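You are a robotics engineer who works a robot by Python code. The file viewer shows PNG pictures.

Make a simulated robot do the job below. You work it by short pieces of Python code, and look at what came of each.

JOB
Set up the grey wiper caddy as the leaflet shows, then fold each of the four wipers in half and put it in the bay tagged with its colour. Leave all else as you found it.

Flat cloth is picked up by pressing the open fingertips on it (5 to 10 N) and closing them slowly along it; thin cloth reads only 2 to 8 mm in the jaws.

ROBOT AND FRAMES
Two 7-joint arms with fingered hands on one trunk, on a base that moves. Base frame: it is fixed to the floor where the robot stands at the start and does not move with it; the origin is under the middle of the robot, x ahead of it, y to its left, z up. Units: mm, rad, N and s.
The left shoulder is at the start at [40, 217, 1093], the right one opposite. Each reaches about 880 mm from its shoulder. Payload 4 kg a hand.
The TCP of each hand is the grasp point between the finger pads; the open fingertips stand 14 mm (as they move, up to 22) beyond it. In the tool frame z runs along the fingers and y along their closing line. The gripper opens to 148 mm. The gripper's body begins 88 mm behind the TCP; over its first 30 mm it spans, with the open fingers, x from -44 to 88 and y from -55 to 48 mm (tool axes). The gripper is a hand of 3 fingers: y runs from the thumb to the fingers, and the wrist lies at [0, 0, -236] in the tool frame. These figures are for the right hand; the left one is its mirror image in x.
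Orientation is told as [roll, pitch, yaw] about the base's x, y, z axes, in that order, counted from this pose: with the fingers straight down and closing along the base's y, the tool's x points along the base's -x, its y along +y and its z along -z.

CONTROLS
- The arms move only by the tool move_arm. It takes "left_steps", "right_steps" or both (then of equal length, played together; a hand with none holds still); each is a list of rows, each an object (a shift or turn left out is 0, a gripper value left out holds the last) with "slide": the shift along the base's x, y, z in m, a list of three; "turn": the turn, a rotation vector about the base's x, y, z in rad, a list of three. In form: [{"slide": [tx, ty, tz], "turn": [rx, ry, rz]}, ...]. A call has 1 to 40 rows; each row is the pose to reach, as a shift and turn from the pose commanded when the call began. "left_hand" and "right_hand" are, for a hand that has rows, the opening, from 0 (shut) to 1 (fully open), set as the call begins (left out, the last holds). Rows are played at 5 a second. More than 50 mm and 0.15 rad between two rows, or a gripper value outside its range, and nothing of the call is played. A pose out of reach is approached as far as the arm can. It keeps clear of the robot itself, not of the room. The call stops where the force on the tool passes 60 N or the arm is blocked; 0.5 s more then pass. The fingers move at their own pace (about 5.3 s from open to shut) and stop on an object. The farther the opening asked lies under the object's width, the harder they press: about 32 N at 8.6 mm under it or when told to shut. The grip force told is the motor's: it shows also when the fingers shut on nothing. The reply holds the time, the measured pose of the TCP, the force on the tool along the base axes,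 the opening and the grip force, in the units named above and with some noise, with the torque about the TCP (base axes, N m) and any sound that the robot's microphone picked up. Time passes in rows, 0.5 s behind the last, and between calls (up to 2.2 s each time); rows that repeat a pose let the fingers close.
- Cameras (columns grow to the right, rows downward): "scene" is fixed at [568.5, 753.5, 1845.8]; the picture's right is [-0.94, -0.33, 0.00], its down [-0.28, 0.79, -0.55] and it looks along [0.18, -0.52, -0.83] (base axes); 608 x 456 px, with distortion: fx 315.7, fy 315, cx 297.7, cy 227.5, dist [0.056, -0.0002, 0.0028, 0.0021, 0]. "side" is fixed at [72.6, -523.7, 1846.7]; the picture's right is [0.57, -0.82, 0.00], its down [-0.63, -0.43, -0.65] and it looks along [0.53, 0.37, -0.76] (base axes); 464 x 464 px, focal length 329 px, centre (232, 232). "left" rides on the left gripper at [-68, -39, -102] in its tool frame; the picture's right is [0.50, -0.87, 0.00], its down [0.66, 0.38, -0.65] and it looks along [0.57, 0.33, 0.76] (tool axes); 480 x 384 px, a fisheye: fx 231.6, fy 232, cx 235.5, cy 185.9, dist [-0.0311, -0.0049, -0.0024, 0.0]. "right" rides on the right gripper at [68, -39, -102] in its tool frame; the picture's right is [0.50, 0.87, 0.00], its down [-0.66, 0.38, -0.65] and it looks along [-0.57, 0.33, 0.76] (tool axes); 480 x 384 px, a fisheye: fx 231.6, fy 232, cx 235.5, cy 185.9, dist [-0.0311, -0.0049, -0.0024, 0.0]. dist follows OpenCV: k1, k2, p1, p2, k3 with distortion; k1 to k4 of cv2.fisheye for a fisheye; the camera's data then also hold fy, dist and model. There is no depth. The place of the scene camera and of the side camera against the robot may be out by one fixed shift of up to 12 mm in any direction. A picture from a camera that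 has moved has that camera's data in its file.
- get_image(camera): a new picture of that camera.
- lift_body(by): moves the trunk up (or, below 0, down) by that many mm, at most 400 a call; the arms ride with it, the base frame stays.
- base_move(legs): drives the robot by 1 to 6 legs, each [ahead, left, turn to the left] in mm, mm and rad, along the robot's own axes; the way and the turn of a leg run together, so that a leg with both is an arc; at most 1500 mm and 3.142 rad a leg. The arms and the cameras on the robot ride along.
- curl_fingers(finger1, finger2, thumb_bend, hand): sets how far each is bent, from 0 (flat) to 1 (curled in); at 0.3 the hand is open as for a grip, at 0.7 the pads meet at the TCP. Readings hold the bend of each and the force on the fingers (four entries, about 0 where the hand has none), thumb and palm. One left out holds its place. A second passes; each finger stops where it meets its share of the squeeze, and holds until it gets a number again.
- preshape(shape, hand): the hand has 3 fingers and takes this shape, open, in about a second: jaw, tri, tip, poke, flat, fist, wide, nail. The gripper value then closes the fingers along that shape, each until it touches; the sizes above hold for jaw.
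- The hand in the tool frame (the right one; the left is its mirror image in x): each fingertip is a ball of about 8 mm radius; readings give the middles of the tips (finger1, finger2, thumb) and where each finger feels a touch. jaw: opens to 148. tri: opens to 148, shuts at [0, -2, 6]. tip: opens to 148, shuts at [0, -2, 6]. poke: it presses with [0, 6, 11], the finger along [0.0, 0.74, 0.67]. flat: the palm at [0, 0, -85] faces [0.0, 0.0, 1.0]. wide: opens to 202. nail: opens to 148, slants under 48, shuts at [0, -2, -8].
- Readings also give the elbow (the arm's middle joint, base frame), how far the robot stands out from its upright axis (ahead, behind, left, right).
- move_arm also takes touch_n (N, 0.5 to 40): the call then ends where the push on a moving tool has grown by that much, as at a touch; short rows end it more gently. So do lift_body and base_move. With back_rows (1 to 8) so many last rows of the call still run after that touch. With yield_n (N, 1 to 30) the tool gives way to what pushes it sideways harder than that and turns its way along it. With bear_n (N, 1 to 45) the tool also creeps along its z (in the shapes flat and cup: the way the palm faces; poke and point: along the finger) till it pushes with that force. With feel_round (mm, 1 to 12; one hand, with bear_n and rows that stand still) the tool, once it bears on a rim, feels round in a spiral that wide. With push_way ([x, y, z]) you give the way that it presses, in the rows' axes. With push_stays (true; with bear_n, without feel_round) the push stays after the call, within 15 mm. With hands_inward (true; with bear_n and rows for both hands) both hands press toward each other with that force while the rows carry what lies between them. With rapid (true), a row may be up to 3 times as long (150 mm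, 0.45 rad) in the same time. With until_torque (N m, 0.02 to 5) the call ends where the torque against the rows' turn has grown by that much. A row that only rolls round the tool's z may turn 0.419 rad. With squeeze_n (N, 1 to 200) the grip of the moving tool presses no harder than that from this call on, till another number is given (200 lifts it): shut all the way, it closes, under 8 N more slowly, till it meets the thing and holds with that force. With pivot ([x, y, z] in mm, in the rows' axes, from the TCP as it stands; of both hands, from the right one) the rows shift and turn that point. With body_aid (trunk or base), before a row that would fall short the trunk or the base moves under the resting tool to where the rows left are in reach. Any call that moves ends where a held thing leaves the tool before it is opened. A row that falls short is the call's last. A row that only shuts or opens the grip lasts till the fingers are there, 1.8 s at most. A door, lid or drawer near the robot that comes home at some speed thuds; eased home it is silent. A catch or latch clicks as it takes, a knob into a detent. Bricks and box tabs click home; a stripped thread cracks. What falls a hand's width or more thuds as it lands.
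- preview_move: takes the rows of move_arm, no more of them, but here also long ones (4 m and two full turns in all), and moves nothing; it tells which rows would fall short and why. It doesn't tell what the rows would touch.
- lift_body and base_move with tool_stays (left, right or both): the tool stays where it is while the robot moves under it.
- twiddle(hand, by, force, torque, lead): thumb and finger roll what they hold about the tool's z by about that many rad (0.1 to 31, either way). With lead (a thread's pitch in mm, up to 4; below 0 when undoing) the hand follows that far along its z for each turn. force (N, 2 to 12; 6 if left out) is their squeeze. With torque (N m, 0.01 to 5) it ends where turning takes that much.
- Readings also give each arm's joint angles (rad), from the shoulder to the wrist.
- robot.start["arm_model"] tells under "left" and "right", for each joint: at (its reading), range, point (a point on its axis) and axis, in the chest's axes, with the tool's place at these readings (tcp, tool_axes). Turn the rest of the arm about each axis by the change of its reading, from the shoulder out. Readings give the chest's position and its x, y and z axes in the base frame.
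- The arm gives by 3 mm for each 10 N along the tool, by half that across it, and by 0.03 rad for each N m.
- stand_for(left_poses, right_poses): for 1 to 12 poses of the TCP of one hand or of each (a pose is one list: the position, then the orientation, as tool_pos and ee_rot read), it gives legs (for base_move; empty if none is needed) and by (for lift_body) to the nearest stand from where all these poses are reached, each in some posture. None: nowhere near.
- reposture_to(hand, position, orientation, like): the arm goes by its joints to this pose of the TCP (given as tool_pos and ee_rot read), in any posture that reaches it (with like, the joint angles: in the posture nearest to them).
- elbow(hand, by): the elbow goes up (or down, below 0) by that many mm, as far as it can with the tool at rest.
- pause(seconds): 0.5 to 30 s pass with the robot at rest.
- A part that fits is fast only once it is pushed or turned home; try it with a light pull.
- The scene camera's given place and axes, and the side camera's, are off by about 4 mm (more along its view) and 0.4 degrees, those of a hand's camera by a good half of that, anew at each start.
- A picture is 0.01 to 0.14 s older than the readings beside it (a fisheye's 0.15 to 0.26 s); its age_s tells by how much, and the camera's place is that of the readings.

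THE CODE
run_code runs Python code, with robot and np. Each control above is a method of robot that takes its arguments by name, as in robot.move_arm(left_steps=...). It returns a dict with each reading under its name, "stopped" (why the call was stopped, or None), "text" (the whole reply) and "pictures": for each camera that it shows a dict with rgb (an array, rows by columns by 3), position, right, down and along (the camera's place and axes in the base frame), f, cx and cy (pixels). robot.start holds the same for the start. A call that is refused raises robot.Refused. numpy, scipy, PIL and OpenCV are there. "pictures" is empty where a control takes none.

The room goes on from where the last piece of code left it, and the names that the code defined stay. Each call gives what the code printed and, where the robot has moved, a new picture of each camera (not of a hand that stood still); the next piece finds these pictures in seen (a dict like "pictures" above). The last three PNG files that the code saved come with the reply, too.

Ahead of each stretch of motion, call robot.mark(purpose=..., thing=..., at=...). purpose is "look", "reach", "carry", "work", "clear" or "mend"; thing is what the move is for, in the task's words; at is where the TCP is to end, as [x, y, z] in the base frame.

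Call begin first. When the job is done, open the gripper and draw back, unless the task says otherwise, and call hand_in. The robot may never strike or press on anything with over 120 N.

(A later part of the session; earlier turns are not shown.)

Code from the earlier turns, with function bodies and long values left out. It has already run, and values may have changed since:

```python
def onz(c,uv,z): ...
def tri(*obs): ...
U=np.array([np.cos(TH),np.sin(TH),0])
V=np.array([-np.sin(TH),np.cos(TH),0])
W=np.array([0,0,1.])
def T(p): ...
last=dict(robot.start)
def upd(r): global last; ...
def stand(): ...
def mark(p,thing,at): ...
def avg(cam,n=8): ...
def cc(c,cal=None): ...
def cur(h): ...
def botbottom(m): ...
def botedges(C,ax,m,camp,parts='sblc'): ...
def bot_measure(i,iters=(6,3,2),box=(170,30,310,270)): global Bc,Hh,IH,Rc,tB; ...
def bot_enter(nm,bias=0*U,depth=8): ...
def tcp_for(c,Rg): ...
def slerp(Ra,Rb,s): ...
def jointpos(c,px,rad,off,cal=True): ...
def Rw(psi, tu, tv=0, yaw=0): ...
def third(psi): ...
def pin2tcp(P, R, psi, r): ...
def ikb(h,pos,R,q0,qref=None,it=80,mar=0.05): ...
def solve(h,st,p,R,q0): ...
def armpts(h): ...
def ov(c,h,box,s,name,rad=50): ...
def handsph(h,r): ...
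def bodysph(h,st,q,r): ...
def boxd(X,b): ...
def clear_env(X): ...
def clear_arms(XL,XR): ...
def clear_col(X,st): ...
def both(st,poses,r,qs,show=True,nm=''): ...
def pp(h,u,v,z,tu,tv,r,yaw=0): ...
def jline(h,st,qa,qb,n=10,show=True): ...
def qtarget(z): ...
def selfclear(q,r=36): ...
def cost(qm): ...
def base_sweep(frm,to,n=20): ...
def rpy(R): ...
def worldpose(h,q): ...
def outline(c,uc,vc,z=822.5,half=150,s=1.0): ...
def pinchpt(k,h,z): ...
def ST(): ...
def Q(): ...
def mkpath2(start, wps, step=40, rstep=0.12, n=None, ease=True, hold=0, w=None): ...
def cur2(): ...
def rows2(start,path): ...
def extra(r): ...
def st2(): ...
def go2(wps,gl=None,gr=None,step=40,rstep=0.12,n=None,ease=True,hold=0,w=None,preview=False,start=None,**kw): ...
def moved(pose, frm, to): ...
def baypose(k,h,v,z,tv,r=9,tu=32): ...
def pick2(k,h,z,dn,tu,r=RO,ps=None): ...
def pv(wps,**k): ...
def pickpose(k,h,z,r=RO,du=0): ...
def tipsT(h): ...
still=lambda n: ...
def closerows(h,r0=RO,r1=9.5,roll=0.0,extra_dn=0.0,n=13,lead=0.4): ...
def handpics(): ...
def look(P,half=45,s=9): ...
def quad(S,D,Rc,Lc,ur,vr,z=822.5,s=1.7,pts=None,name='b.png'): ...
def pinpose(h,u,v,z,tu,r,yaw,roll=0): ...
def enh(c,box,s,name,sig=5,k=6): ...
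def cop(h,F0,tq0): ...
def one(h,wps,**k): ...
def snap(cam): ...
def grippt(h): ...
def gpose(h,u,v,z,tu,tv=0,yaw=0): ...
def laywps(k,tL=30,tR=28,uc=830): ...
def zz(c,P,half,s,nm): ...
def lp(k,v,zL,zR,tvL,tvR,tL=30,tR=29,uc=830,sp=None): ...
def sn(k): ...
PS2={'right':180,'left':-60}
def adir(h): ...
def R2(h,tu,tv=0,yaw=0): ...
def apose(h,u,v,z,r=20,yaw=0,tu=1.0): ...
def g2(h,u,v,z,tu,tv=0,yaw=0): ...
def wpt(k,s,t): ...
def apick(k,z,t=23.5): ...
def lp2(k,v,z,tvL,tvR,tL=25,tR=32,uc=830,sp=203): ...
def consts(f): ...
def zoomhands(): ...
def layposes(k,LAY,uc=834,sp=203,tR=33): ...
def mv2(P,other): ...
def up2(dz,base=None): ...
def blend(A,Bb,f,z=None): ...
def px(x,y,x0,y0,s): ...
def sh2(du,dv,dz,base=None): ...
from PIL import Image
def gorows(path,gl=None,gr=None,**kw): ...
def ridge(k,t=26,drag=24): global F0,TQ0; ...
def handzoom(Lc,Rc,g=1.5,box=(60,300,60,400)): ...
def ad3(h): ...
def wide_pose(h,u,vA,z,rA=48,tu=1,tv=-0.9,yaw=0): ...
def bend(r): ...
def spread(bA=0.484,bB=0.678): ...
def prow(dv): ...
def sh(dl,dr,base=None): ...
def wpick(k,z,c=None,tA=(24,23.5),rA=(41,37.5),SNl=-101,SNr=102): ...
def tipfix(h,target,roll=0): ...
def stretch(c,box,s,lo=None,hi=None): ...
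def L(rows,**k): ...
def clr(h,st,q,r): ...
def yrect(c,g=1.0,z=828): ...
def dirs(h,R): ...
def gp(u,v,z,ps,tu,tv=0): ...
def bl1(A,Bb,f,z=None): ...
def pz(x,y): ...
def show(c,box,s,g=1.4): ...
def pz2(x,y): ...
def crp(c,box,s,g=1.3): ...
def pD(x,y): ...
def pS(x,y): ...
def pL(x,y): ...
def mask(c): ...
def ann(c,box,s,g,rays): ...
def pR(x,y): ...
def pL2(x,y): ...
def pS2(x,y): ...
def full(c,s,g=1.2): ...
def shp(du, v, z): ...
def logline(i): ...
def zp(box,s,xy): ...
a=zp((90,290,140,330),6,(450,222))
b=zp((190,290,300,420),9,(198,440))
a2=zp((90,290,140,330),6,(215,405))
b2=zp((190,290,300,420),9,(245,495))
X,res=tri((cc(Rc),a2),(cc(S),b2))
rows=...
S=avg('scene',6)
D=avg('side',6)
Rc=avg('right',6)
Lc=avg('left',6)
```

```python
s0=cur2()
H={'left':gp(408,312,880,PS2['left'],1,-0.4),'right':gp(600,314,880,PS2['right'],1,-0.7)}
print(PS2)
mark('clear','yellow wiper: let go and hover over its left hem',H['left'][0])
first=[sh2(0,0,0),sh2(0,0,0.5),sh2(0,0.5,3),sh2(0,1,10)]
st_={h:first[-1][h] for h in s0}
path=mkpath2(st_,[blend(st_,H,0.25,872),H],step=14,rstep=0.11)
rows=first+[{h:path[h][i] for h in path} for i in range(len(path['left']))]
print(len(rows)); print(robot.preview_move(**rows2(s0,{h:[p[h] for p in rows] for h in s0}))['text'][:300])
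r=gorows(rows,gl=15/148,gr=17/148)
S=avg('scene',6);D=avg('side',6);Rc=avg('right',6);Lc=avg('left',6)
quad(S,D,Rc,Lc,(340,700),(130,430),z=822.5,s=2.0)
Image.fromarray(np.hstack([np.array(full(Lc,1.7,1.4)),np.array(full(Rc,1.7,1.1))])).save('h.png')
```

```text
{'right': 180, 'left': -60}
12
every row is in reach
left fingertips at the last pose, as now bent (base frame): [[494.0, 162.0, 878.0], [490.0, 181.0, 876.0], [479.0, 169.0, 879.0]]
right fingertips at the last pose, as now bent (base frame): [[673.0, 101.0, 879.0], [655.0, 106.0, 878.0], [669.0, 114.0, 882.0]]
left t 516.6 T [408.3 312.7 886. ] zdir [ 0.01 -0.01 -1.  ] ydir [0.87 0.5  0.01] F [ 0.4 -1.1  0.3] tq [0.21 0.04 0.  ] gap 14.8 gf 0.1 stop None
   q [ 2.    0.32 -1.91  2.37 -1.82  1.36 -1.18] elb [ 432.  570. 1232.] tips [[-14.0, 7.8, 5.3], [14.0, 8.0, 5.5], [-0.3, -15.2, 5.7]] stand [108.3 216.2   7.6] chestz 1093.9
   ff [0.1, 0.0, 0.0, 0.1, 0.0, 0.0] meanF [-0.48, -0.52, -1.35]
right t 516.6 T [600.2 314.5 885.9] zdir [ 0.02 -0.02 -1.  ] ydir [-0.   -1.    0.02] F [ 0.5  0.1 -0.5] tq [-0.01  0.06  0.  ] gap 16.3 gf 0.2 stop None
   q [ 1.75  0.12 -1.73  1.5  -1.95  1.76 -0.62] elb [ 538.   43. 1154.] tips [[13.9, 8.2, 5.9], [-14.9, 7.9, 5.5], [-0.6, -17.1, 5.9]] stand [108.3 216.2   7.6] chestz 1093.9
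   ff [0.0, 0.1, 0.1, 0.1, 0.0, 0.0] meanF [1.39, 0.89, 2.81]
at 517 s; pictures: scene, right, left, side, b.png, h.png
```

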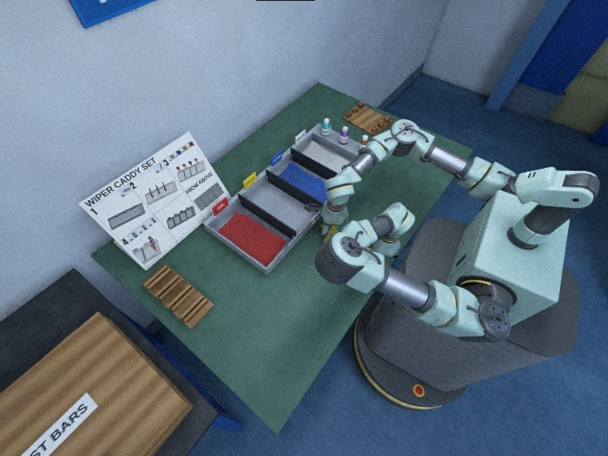

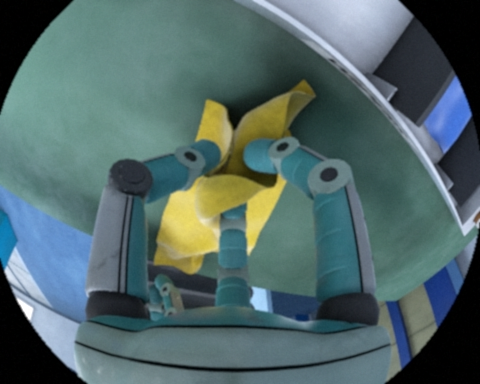

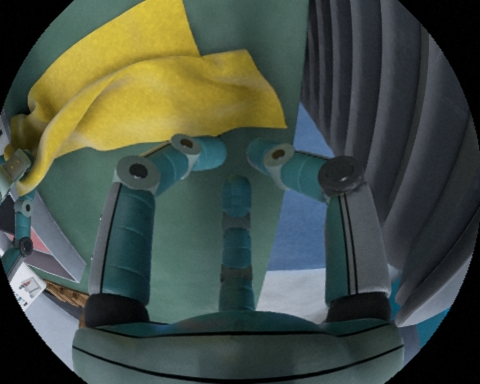

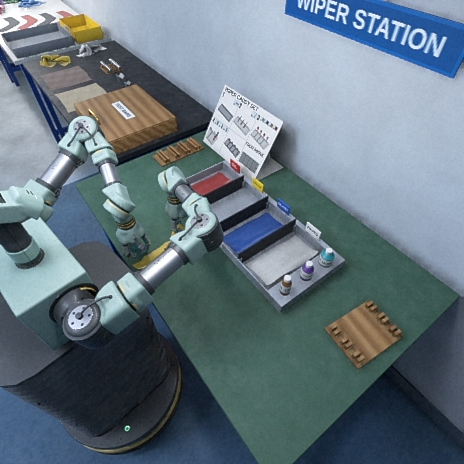

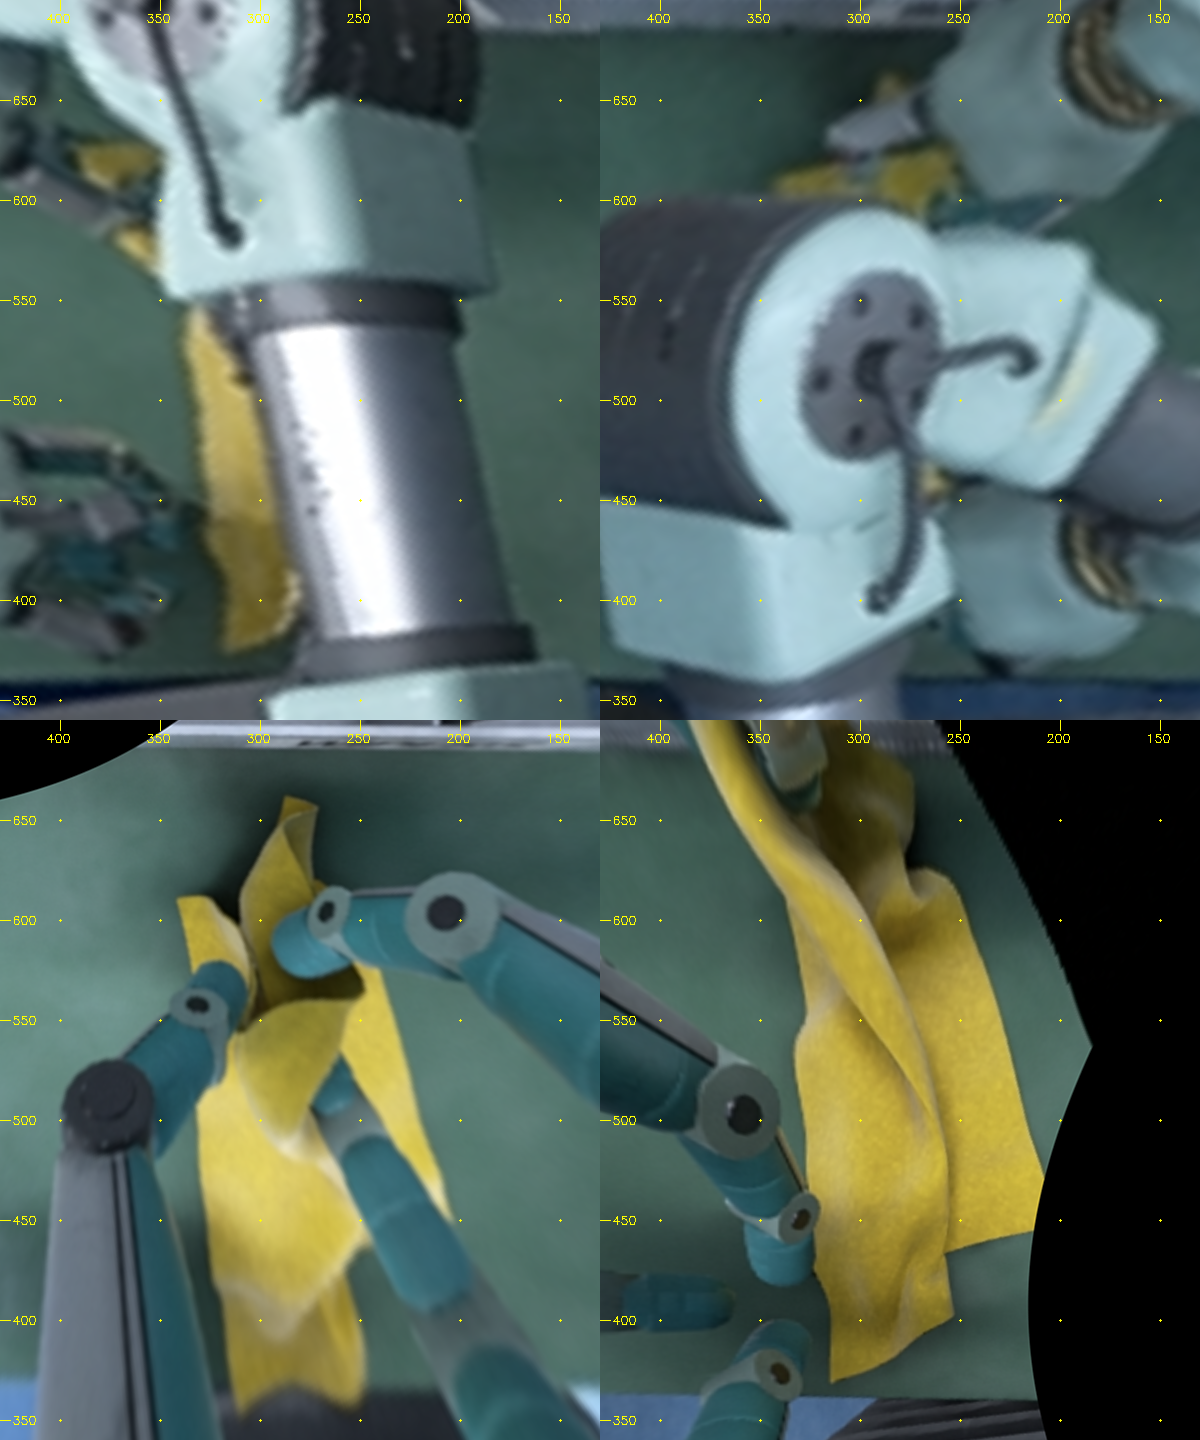

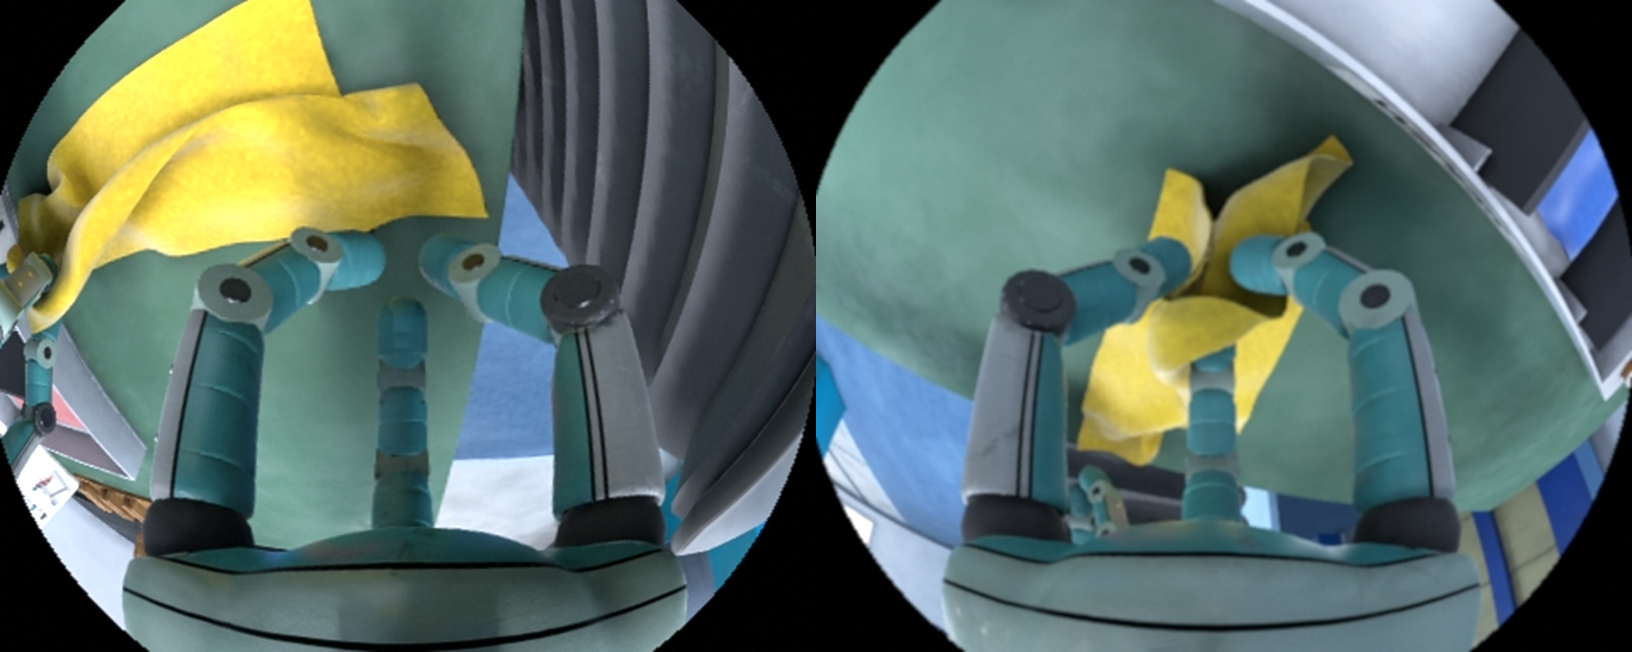

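```python
mark('clear','yellow wiper: free the loop from the right fingertip',cur('right')[0])
r=upd(robot.curl_fingers(finger2=0.42,hand='right')); extra(r); print(last['right_bend'],tipsT('right'))
S=avg('scene',6);D=avg('side',6);Rc=avg('right',6);Lc=avg('left',6)
quad(S,D,Rc,Lc,(340,700),(130,430),z=822.5,s=2.0)
Image.fromarray(np.hstack([np.array(full(Lc,1.7,1.4)),np.array(full(Rc,1.7,1.1))])).save('h.png')
```

```text
[0.65, 0.43, 0.66] [[613.8 306.6 879.9]
 [550.1 285.9 879.1]
 [599.4 332.  879.3]]
at 518 s; pictures: scene, side, b.png, h.png
```

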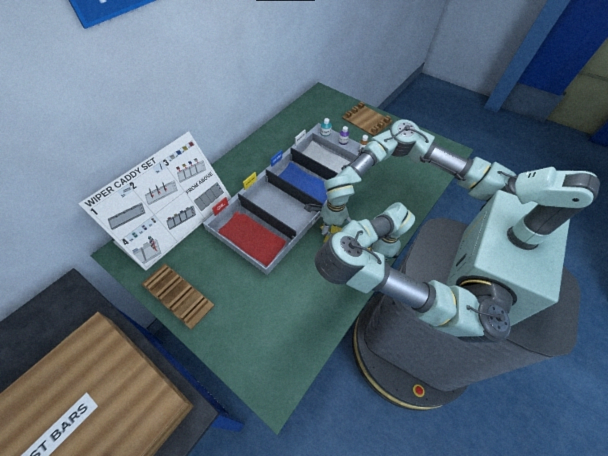

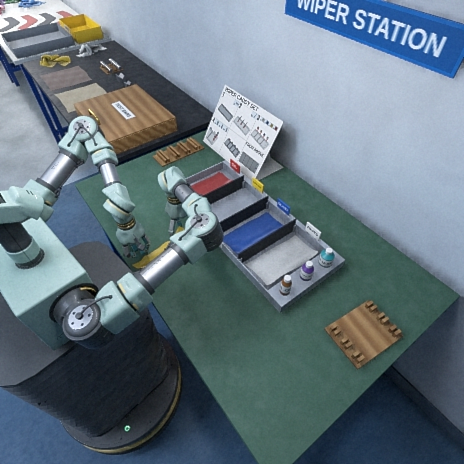

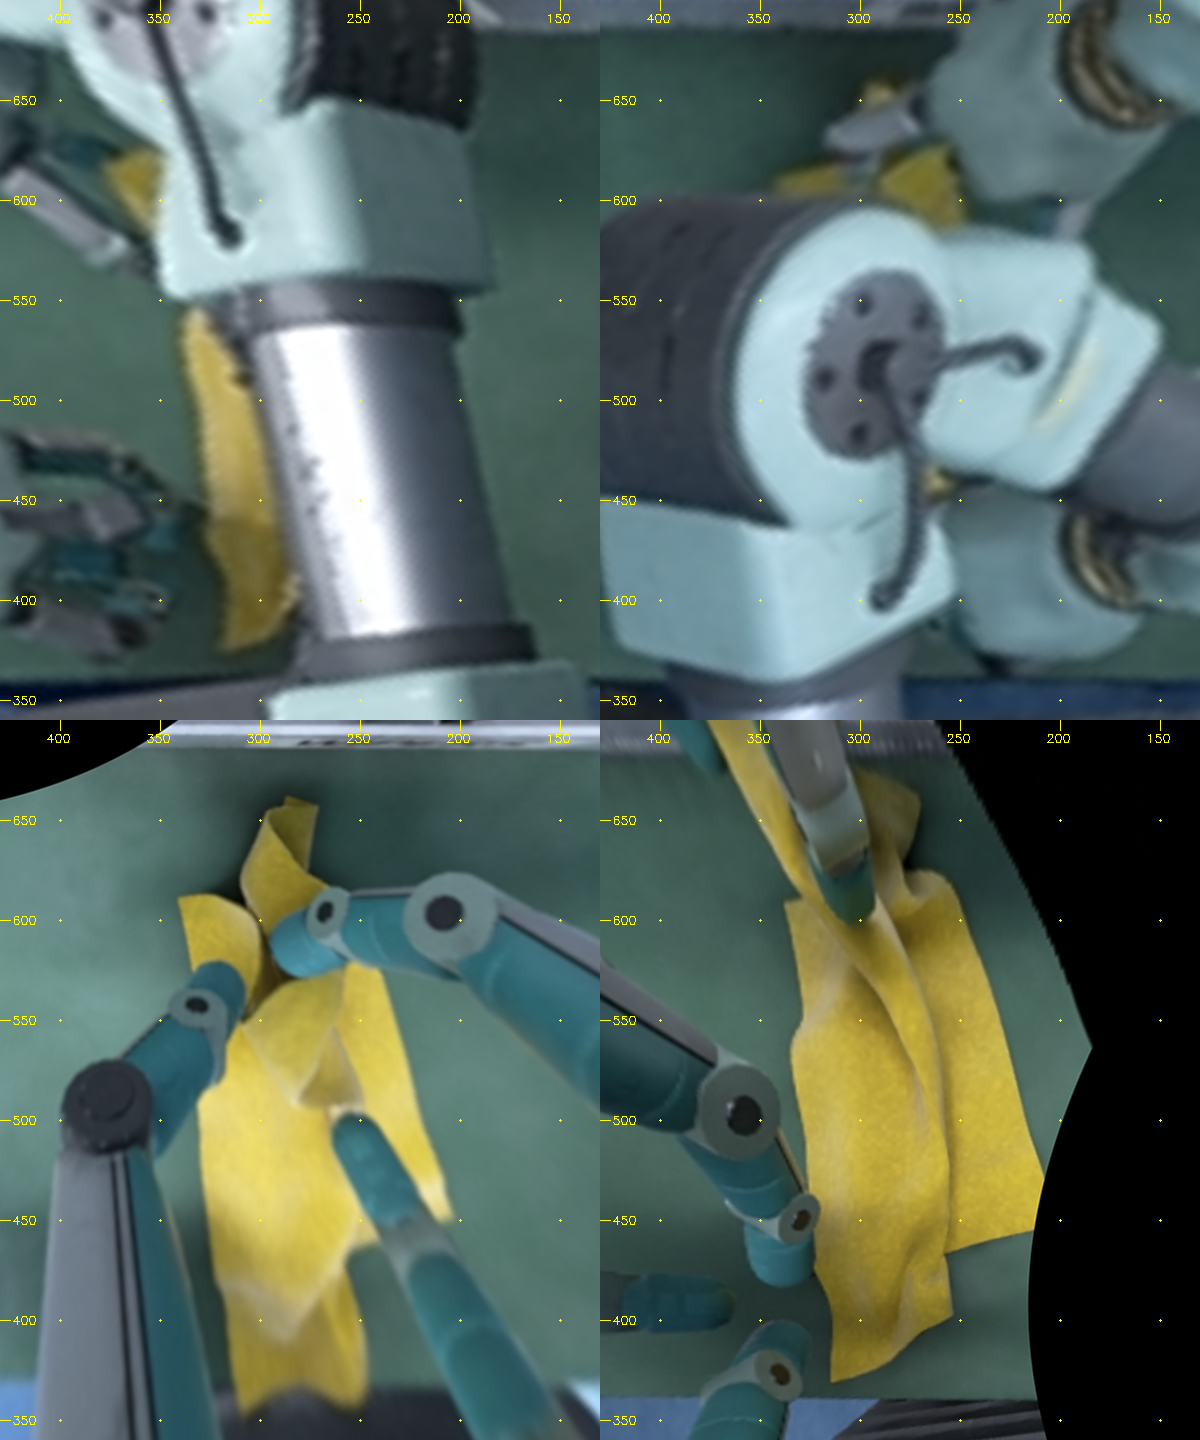

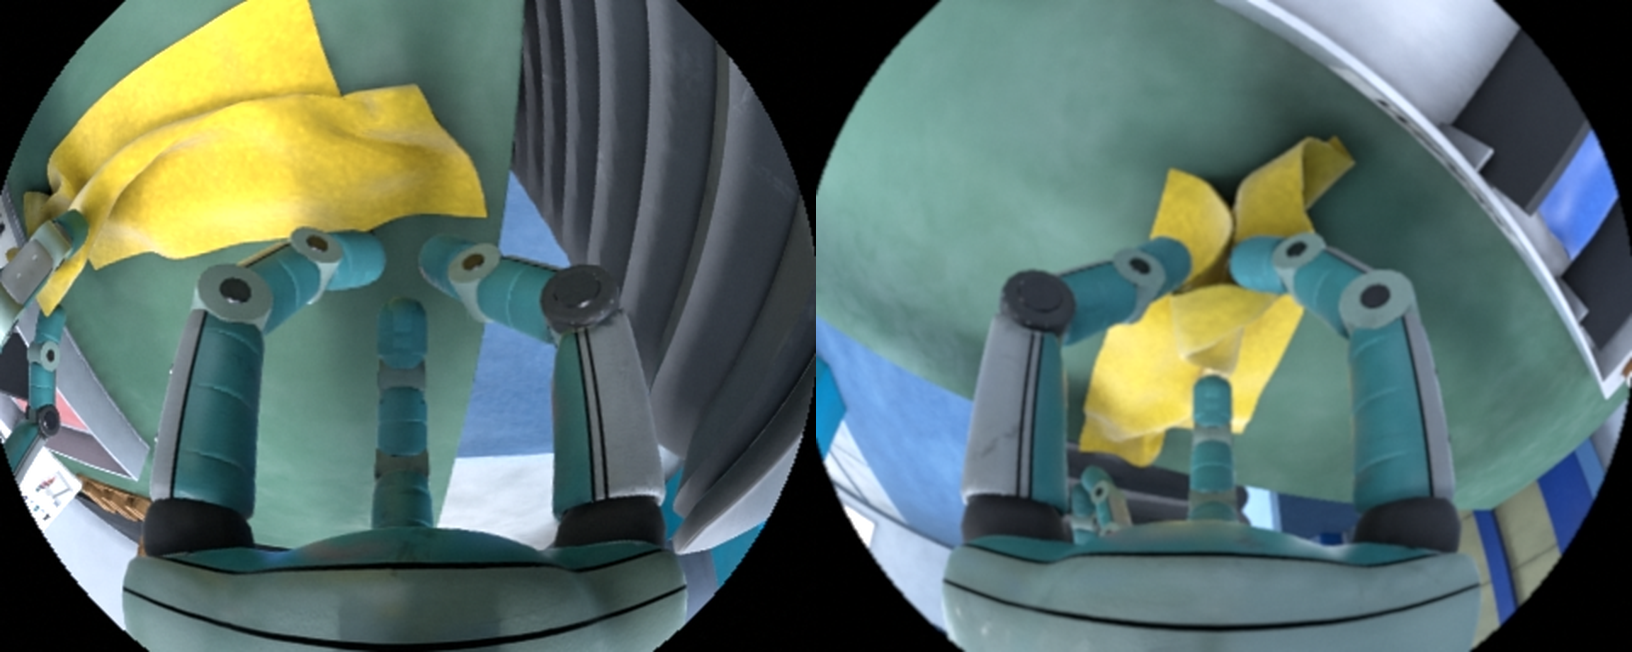

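```python
def PR(ul,vl,ur,vr,z): return {'left':gp(ul,vl,z,-60,1,-0.4),'right':gp(ur,vr,z,180,1,-0.7)}
for st in [(103,299.5,23,1094),(103,330,23,1094),(103,360,23,1094)]:
    print('STAND',st)
    qs={h:np.array(last[h+'_joint angles']) for h in('left','right')}
    for P in [PR(408,312,600,314,880),PR(395,310,590,330,831),PR(410,420,605,430,831),PR(423,480,618,490,831),PR(423,540,618,545,831)]:
        qs=both(st,P,20,qs,nm=str(T(P['left'][0]).round()))
print(base_sweep(stand(),(103,299.5,23)))
```

```text
STAND (103, 299.5, 23, 1094)
   [408. 312. 886.] left e 0 sw 407 [ 1.95 -0.13 -1.81  1.99 -1.72  1.37 -1.38] elb [ 388.  573. 1224.] ('front', np.float64(228.9)) col 1.5
   [408. 312. 886.] right e 0 sw 428 [ 1.78  0.68 -1.78  1.91 -2.    1.75 -0.51] elb [ 574.   40. 1153.] ('front', np.float64(53.4)) col 182.2
     arms (np.float64(81.9), 26, 26)
   [395. 310. 837.] left e 0 sw 397 [ 1.87 -0.17 -1.89  2.03 -1.83  1.3  -1.25] elb [ 400.  564. 1193.] ('front', np.float64(234.1)) col -11.0
   [395. 310. 837.] right e 0 sw 427 [ 1.68  0.64 -1.8   1.91 -2.07  1.68 -0.41] elb [ 581.   58. 1123.] ('front', np.float64(40.4)) col 176.8
     arms (np.float64(86.7), 26, 26)
   [410. 420. 837.] left e 0 sw 368 [ 1.9   0.12 -2.    2.15 -1.85  1.25 -1.43] elb [ 366.  666. 1203.] ('front', np.float64(219.1)) col 45.5
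   [410. 420. 837.] right e 0 sw 497 [ 1.65  0.36 -1.77  1.59 -2.02  1.69 -0.47] elb [ 583.  158. 1119.] ('front', np.float64(26.1)) col 229.0
     arms (np.float64(85.3), 26, 26)
   [423. 480. 837.] left e 0 sw 370 [ 1.92  0.27 -2.07  2.14 -1.83  1.23 -1.6 ] elb [ 337.  713. 1206.] ('front', np.float64(206.1)) col 80.9
   [423. 480. 837.] right e 0 sw 546 [ 1.64  0.19 -1.77  1.33 -1.99  1.7  -0.56] elb [ 570.  220. 1116.] ('front', np.float64(14.4)) col 236.5
     arms (np.float64(85.3), 26, 26)
   [423. 540. 837.] left e 0 sw 370 [ 1.95  0.42 -2.14  2.14 -1.82  1.22 -1.75] elb [ 301.  756. 1208.] ('front', np.float64(206.1)) col 104.4
   [423. 540. 837.] right e 0 sw 586 [ 1.62  0.02 -1.78  1.07 -1.96  1.72 -0.66] elb [ 547.  279. 1110.] ('front', np.float64(14.4)) col 239.1
     arms (np.float64(84.9), 26, 26)
STAND (103, 330, 23, 1094)
   [408. 312. 886.] left e 0 sw 423 [ 1.95 -0.21 -1.78  1.93 -1.71  1.38 -1.36] elb [ 393.  575. 1221.] ('front', np.float64(228.9)) col -10.4
   [408. 312. 886.] right e 0 sw 414 [ 1.79  0.77 -1.8   1.96 -2.    1.76 -0.54] elb [ 566.   41. 1153.] ('front', np.float64(53.4)) col 177.7
     arms (np.float64(81.8), 26, 26)
   [395. 310. 837.] left e 0 sw 413 [ 1.87 -0.25 -1.87  1.97 -1.81  1.31 -1.24] elb [ 404.  565. 1191.] ('front', np.float64(234.1)) col -14.3
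   [395. 310. 837.] right e 0 sw 412 [ 1.69  0.72 -1.81  1.97 -2.07  1.68 -0.44] elb [ 574.   58. 1123.] ('front', np.float64(40.4)) col 169.6
     arms (np.float64(86.7), 26, 26)
   [410. 420. 837.] left e 0 sw 377 [ 1.89  0.04 -1.97  2.11 -1.84  1.26 -1.38] elb [ 378.  668. 1201.] ('front', np.float64(219.1)) col 33.6
   [410. 420. 837.] right e 0 sw 478 [ 1.66  0.45 -1.78  1.68 -2.03  1.68 -0.46] elb [ 585.  158. 1121.] ('front', np.float64(26.1)) col 217.1
     arms (np.float64(85.3), 26, 26)
   [423. 480. 837.] left e 0 sw 374 [ 1.91  0.19 -2.04  2.12 -1.83  1.24 -1.53] elb [ 353.  719. 1205.] ('front', np.float64(206.1)) col 69.0
   [423. 480. 837.] right e 0 sw 526 [ 1.65  0.28 -1.78  1.44 -2.    1.69 -0.53] elb [ 578.  219. 1118.] ('front', np.float64(14.4)) col 236.7
     arms (np.float64(85.3), 26, 26)
   [423. 540. 837.] left e 0 sw 369 [ 1.94  0.34 -2.11  2.14 -1.83  1.22 -1.67] elb [ 320.  765. 1208.] ('front', np.float64(206.1)) col 92.5
   [423. 540. 837.] right e 0 sw 564 [ 1.63  0.12 -1.77  1.22 -1.98  1.7  -0.6 ] elb [ 562.  276. 1114.] ('front', np.float64(14.4)) col 237.5
     arms (np.float64(85.0), 26, 26)
STAND (103, 360, 23, 1094)
   [408. 312. 886.] left e 0 sw 440 [ 1.95 -0.29 -1.77  1.85 -1.7   1.4  -1.36] elb [ 396.  576. 1218.] ('front', np.float64(228.9)) col 3.8
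   [408. 312. 886.] right e 0 sw 403 [ 1.81  0.85 -1.81  2.01 -2.01  1.76 -0.58] elb [ 556.   42. 1152.] ('front', np.float64(53.4)) col 178.2
     arms (np.float64(81.9), 26, 26)
   [395. 310. 837.] left e 0 sw 431 [ 1.87 -0.33 -1.85  1.89 -1.79  1.32 -1.24] elb [ 405.  566. 1188.] ('front', np.float64(234.1)) col -15.7
   [395. 310. 837.] right e 0 sw 399 [ 1.7   0.8  -1.83  2.02 -2.08  1.67 -0.47] elb [ 566.   59. 1124.] ('front', np.float64(40.4)) col 167.4
     arms (np.float64(86.7), 26, 26)
   [410. 420. 837.] left e 0 sw 387 [ 1.89 -0.04 -1.95  2.07 -1.82  1.27 -1.34] elb [ 388.  670. 1200.] ('front', np.float64(219.1)) col 21.9
   [410. 420. 837.] right e 0 sw 460 [ 1.67  0.53 -1.79  1.76 -2.04  1.68 -0.45] elb [ 585.  158. 1122.] ('front', np.float64(26.1)) col 205.4
     arms (np.float64(85.3), 26, 26)
   [423. 480. 837.] left e 0 sw 381 [ 1.9   0.11 -2.01  2.1  -1.82  1.25 -1.47] elb [ 367.  723. 1204.] ('front', np.float64(206.1)) col 57.3
   [423. 480. 837.] right e 0 sw 506 [ 1.65  0.36 -1.78  1.54 -2.01  1.68 -0.51] elb [ 583.  219. 1119.] ('front', np.float64(14.4)) col 238.4
     arms (np.float64(85.3), 26, 26)
   [423. 540. 837.] left e 0 sw 370 [ 1.93  0.26 -2.08  2.14 -1.83  1.23 -1.59] elb [ 337.  772. 1208.] ('front', np.float64(206.1)) col 80.7
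   [423. 540. 837.] right e 0 sw 543 [ 1.64  0.21 -1.77  1.35 -1.99  1.7  -0.56] elb [ 572.  275. 1116.] ('front', np.float64(14.4)) col 236.5
     arms (np.float64(85.0), 26, 26)
([16.948126580139352, 81.9501413104824, 0.26828514559173916], array([338., 339., 340., 341., 342., 342., 343., 344., 344., 345., 345., 344., 344., 344., 344., 343., 343., 343., 342., 342.]), (103, 300))
at 518 s; pictures: none, as the robot has not moved
```

```python
Rc=avg('right',10);Lc=avg('left',10);D=avg('side',8)
Image.fromarray(crp(Rc,(70,270,140,340),5,1.3)).save('a.png')
Image.fromarray(crp(Lc,(60,230,0,170),6,1.5)).save('b.png')
X,res=tri((cc(Rc),(209.5,174.5)),(cc(Lc),(25,184)));print(T(X).round(1),res)
print(tipsT('right'),tipsT('left'))
```

```text
[594.  324.1 885.2] [array([3.7, 0.2]), array([1.3, 1.7])]
[[613.8 306.6 879.9]
 [550.1 285.9 879.1]
 [599.4 332.  879.3]] [[421.7 304.3 880.9]
 [408.  328.7 880.4]
 [394.9 304.8 880.2]]
at 518 s; pictures: a.png, b.png
```

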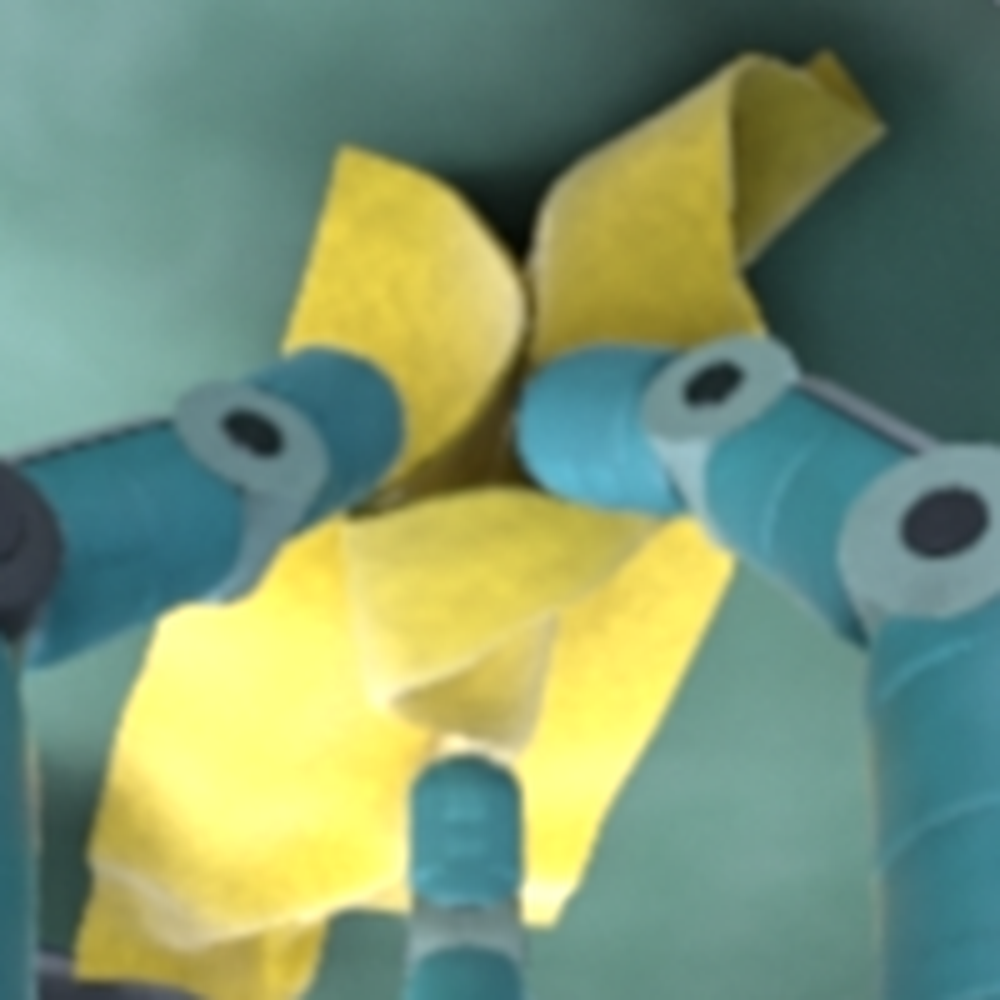

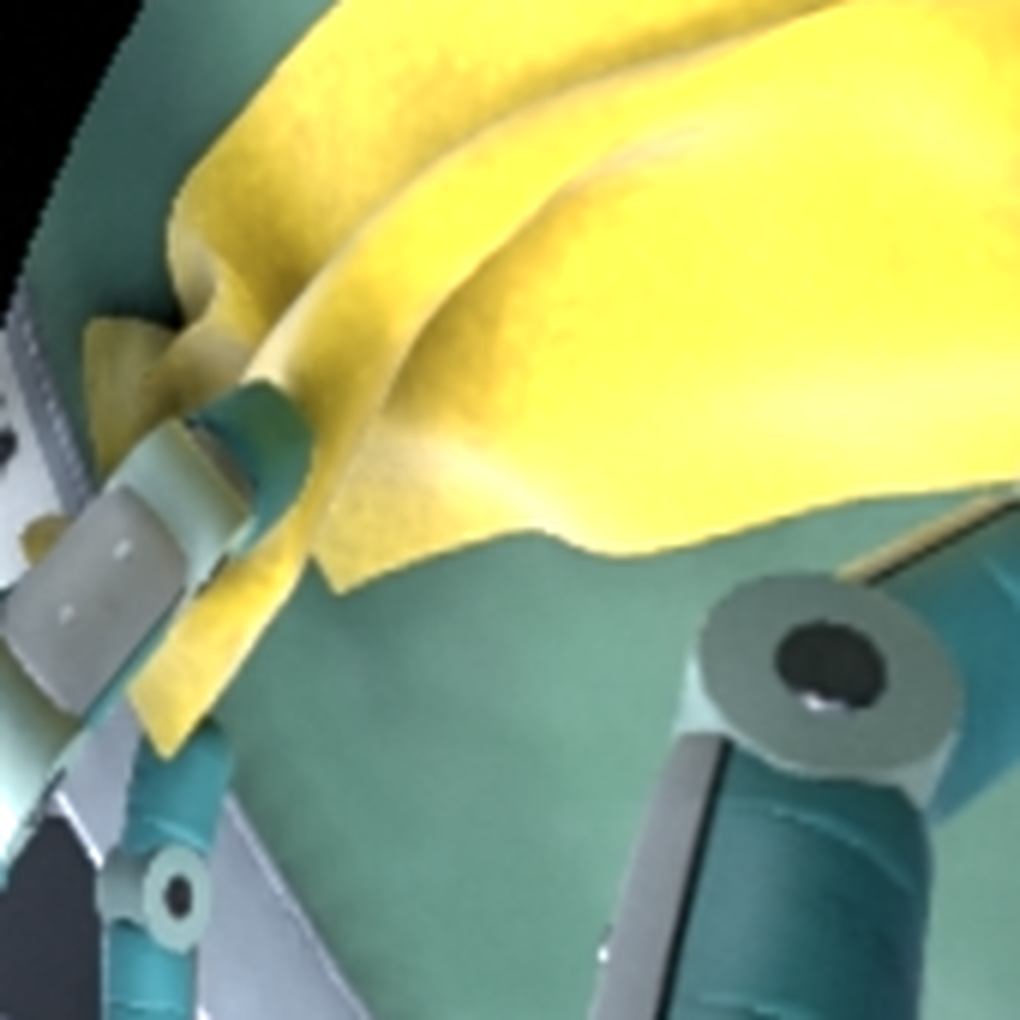

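```python
mark('mend','yellow wiper: reach its left hem to draw it out flat',gp(590,331,833,180,1,-0.7)[0])
rr=one('right',[gp(599,320,897,180,1,-0.7),gp(590,350,900,180,1,-0.7)],step=16)
r=upd(robot.move_arm(**rr));extra(r)
r=upd(robot.curl_fingers(finger1=0.662,finger2=0.662,thumb_bend=0.665,hand='right'));extra(r)
print(tipsT('right'))
s0=cur2()
WD=[PR(402,314,590,351,868),PR(396,314,590,346,843),PR(395,310,590,331,834)]
print(pv(WD+[PR(412,420,606,431,831)]))
r=go2(WD,step=16)
print(tipsT('left'),tipsT('right'))
S=avg('scene',6);D=avg('side',6);Rc=avg('right',6);Lc=avg('left',6)
quad(S,D,Rc,Lc,(340,700),(130,430),z=822.5,s=2.0)
Image.fromarray(np.hstack([np.array(full(Lc,1.7,1.4)),np.array(full(Rc,1.7,1.1))])).save('h.png')
```

```text
['stopped in row 3 (right hand): the held thing left the tool; the commanded pose is now the measured one']
[[611.6 313.  896.3]
 [583.5 310.8 897. ]
 [598.6 336.9 897. ]]
(7, ['every row is in reach'])
left t 522.6 T [395.1 310.1 840.4] zdir [ 0.01 -0.01 -1.  ] ydir [0.87 0.5  0.01] F [-0.3 -1.  -0.2] tq [ 0.21 -0.03  0.  ] gap 14.8 gf 0.0 stop None
   q [ 1.89  0.28 -1.99  2.42 -1.99  1.33 -1.04] elb [ 451.  556. 1197.] tips [[-14.0, 7.8, 5.3], [14.0, 8.0, 5.5], [-0.3, -15.2, 5.7]] stand [108.3 216.2   7.6] chestz 1093.9
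   ff [0.0, 0.0, 0.1, 0.0, 0.0, 0.0] meanF [-0.07, -1.18, 0.13]
right t 522.6 T [589.9 330.6 840.1] zdir [ 0.02 -0.01 -1.  ] ydir [ 0.   -1.    0.01] F [-0.4  0.1 -0.3] tq [ 0.02 -0.08  0.01] gap 12.2 gf 0.1 stop None
   q [ 1.67  0.08 -1.76  1.49 -1.99  1.68 -0.55] elb [ 540.   57. 1124.] tips [[12.8, 7.6, 6.8], [-13.9, 7.9, 6.0], [-0.1, -16.3, 5.7]] stand [108.3 216.2   7.6] chestz 1093.9
   ff [0.1, 0.2, 0.0, 0.1, 0.1, 0.1] meanF [-0.97, -0.21, -0.27]
[[408.9 301.8 835.4]
 [395.1 326.2 834.8]
 [382.1 302.3 834.6]] [[602.9 323.  833.6]
 [576.2 322.6 834. ]
 [589.9 346.9 834.3]]
at 523 s; pictures: scene, right, left, side, b.png, h.png
```

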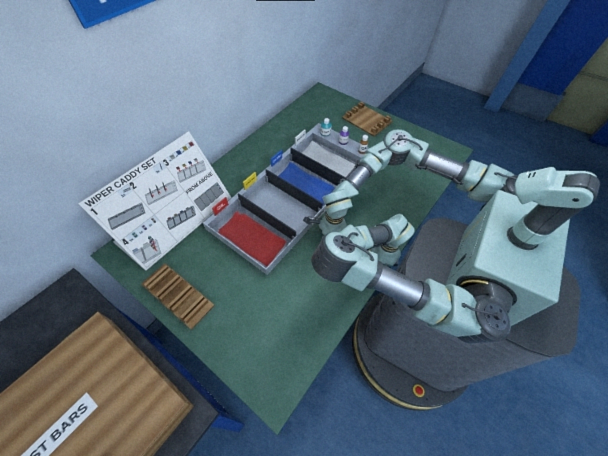

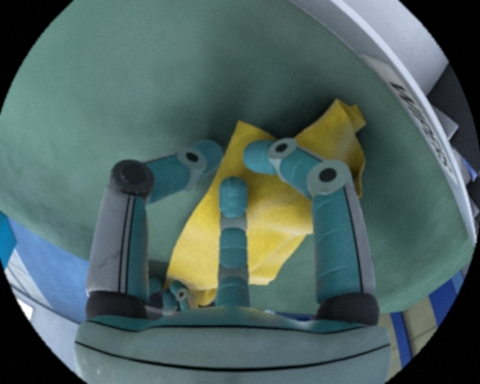

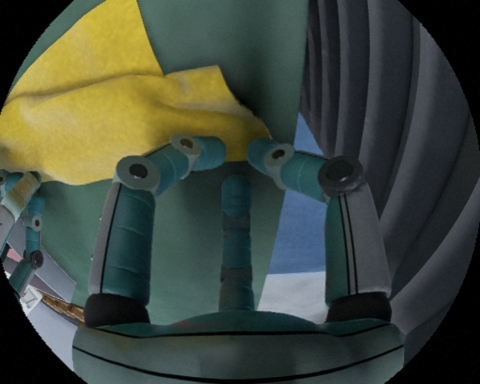

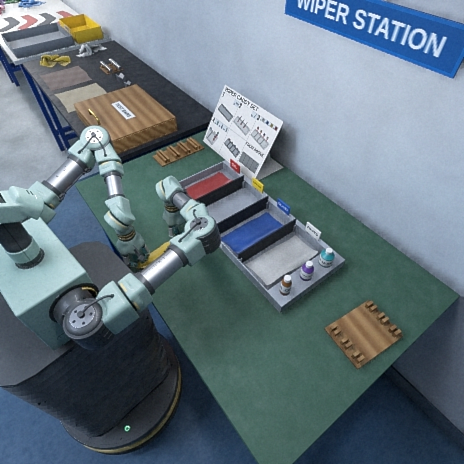

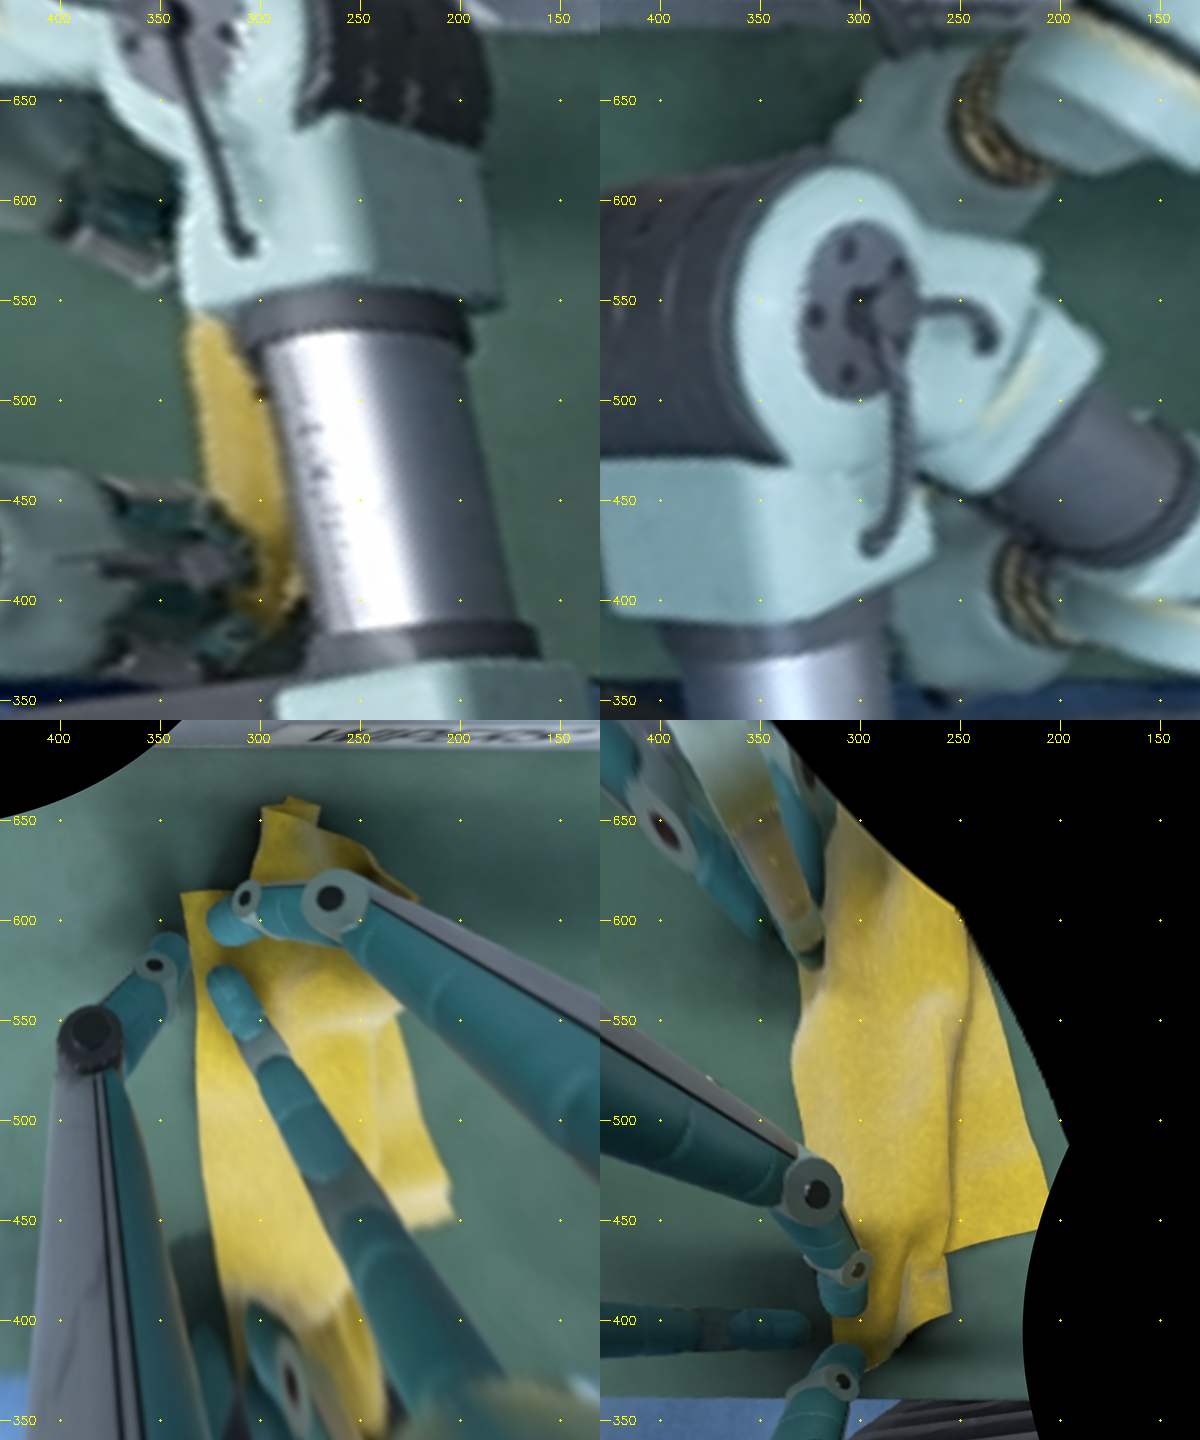

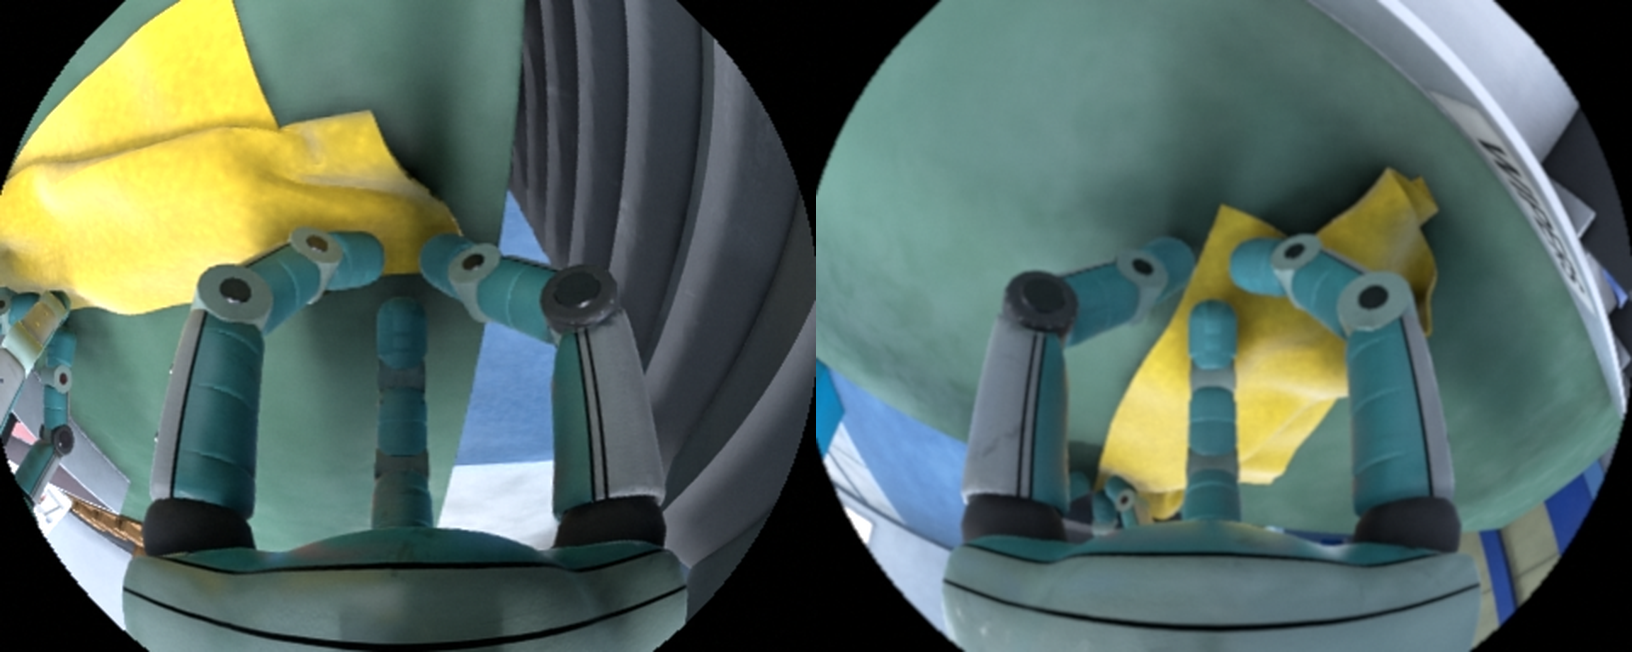

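```python
mark('mend','yellow wiper: draw it out flat by its hem',gp(606,431,831,180,1,-0.7)[0])
fr=[0,0,0,0,0,0.05,0.15,0.28,0.42,0.56,0.7,0.83,0.94,1]
dz=[-1,-1.5,-1.5,-1.5]+[-1.5]*10
def drag(dl,dr,fr,dz):
    return dict(left_steps=[{'slide':list((U*dl[0]*f+V*dl[1]*f+W*z)/1000)} for f,z in zip(fr,dz)],right_steps=[{'slide':list((U*dr[0]*f+V*dr[1]*f+W*z)/1000)} for f,z in zip(fr,dz)])
r=upd(robot.move_arm(**drag((18,112),(17,102),fr,dz),bear_n=4.5,push_way=[0,0,-1]));extra(r);st2()
print(tipsT('left'),tipsT('right'))
S=avg('scene',6);D=avg('side',6);Rc=avg('right',6);Lc=avg('left',6)
quad(S,D,Rc,Lc,(340,700),(150,480),z=822.5,s=2.0)
Image.fromarray(np.hstack([np.array(full(Lc,1.7,1.4)),np.array(full(Rc,1.7,1.1))])).save('h.png')
```

```text
left t 525.9 T [412.1 420.5 837.4] zdir [ 0.01 -0.01 -1.  ] ydir [0.87 0.5  0.01] F [-0.1 -4.   5.6] tq [-0.02  0.16  0.03] gap 14.8 gf 0.1 stop None
   q [ 1.97  0.64 -2.17  2.45 -2.    1.29 -1.38] elb [ 381.  671. 1200.] tips [[-13.4, 8.0, 5.9], [14.0, 8.0, 5.5], [-0.3, -15.2, 5.7]] stand [108.3 216.2   7.6] chestz 1093.9
   ff [0.1, 0.1, 0.1, 0.0, 0.0, 0.1] meanF [-0.07, -1.18, 0.13]
right t 525.9 T [607.2 431.3 836.1] zdir [ 0.01 -0.01 -1.  ] ydir [ 0.   -1.    0.01] F [-1.  -3.8  4.8] tq [-0.09 -0.04  0.03] gap 11.8 gf 0.0 stop None
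   q [ 1.64 -0.25 -1.79  0.97 -1.93  1.71 -0.76] elb [ 504.  172. 1111.] tips [[12.8, 7.6, 6.8], [-12.7, 10.8, 6.6], [-0.1, -16.3, 5.7]] stand [108.3 216.2   7.6] chestz 1093.9
   ff [0.0, 0.0, 0.1, 0.0, 0.0, 0.0] meanF [-0.97, -0.21, -0.27]
[[425.8 412.8 831.8]
 [412.2 436.6 831.8]
 [399.2 412.6 831.6]] [[620.1 423.6 829.6]
 [594.6 420.4 829.5]
 [607.1 447.5 830.2]]
at 526 s; pictures: scene, right, left, side, b.png, h.png
```

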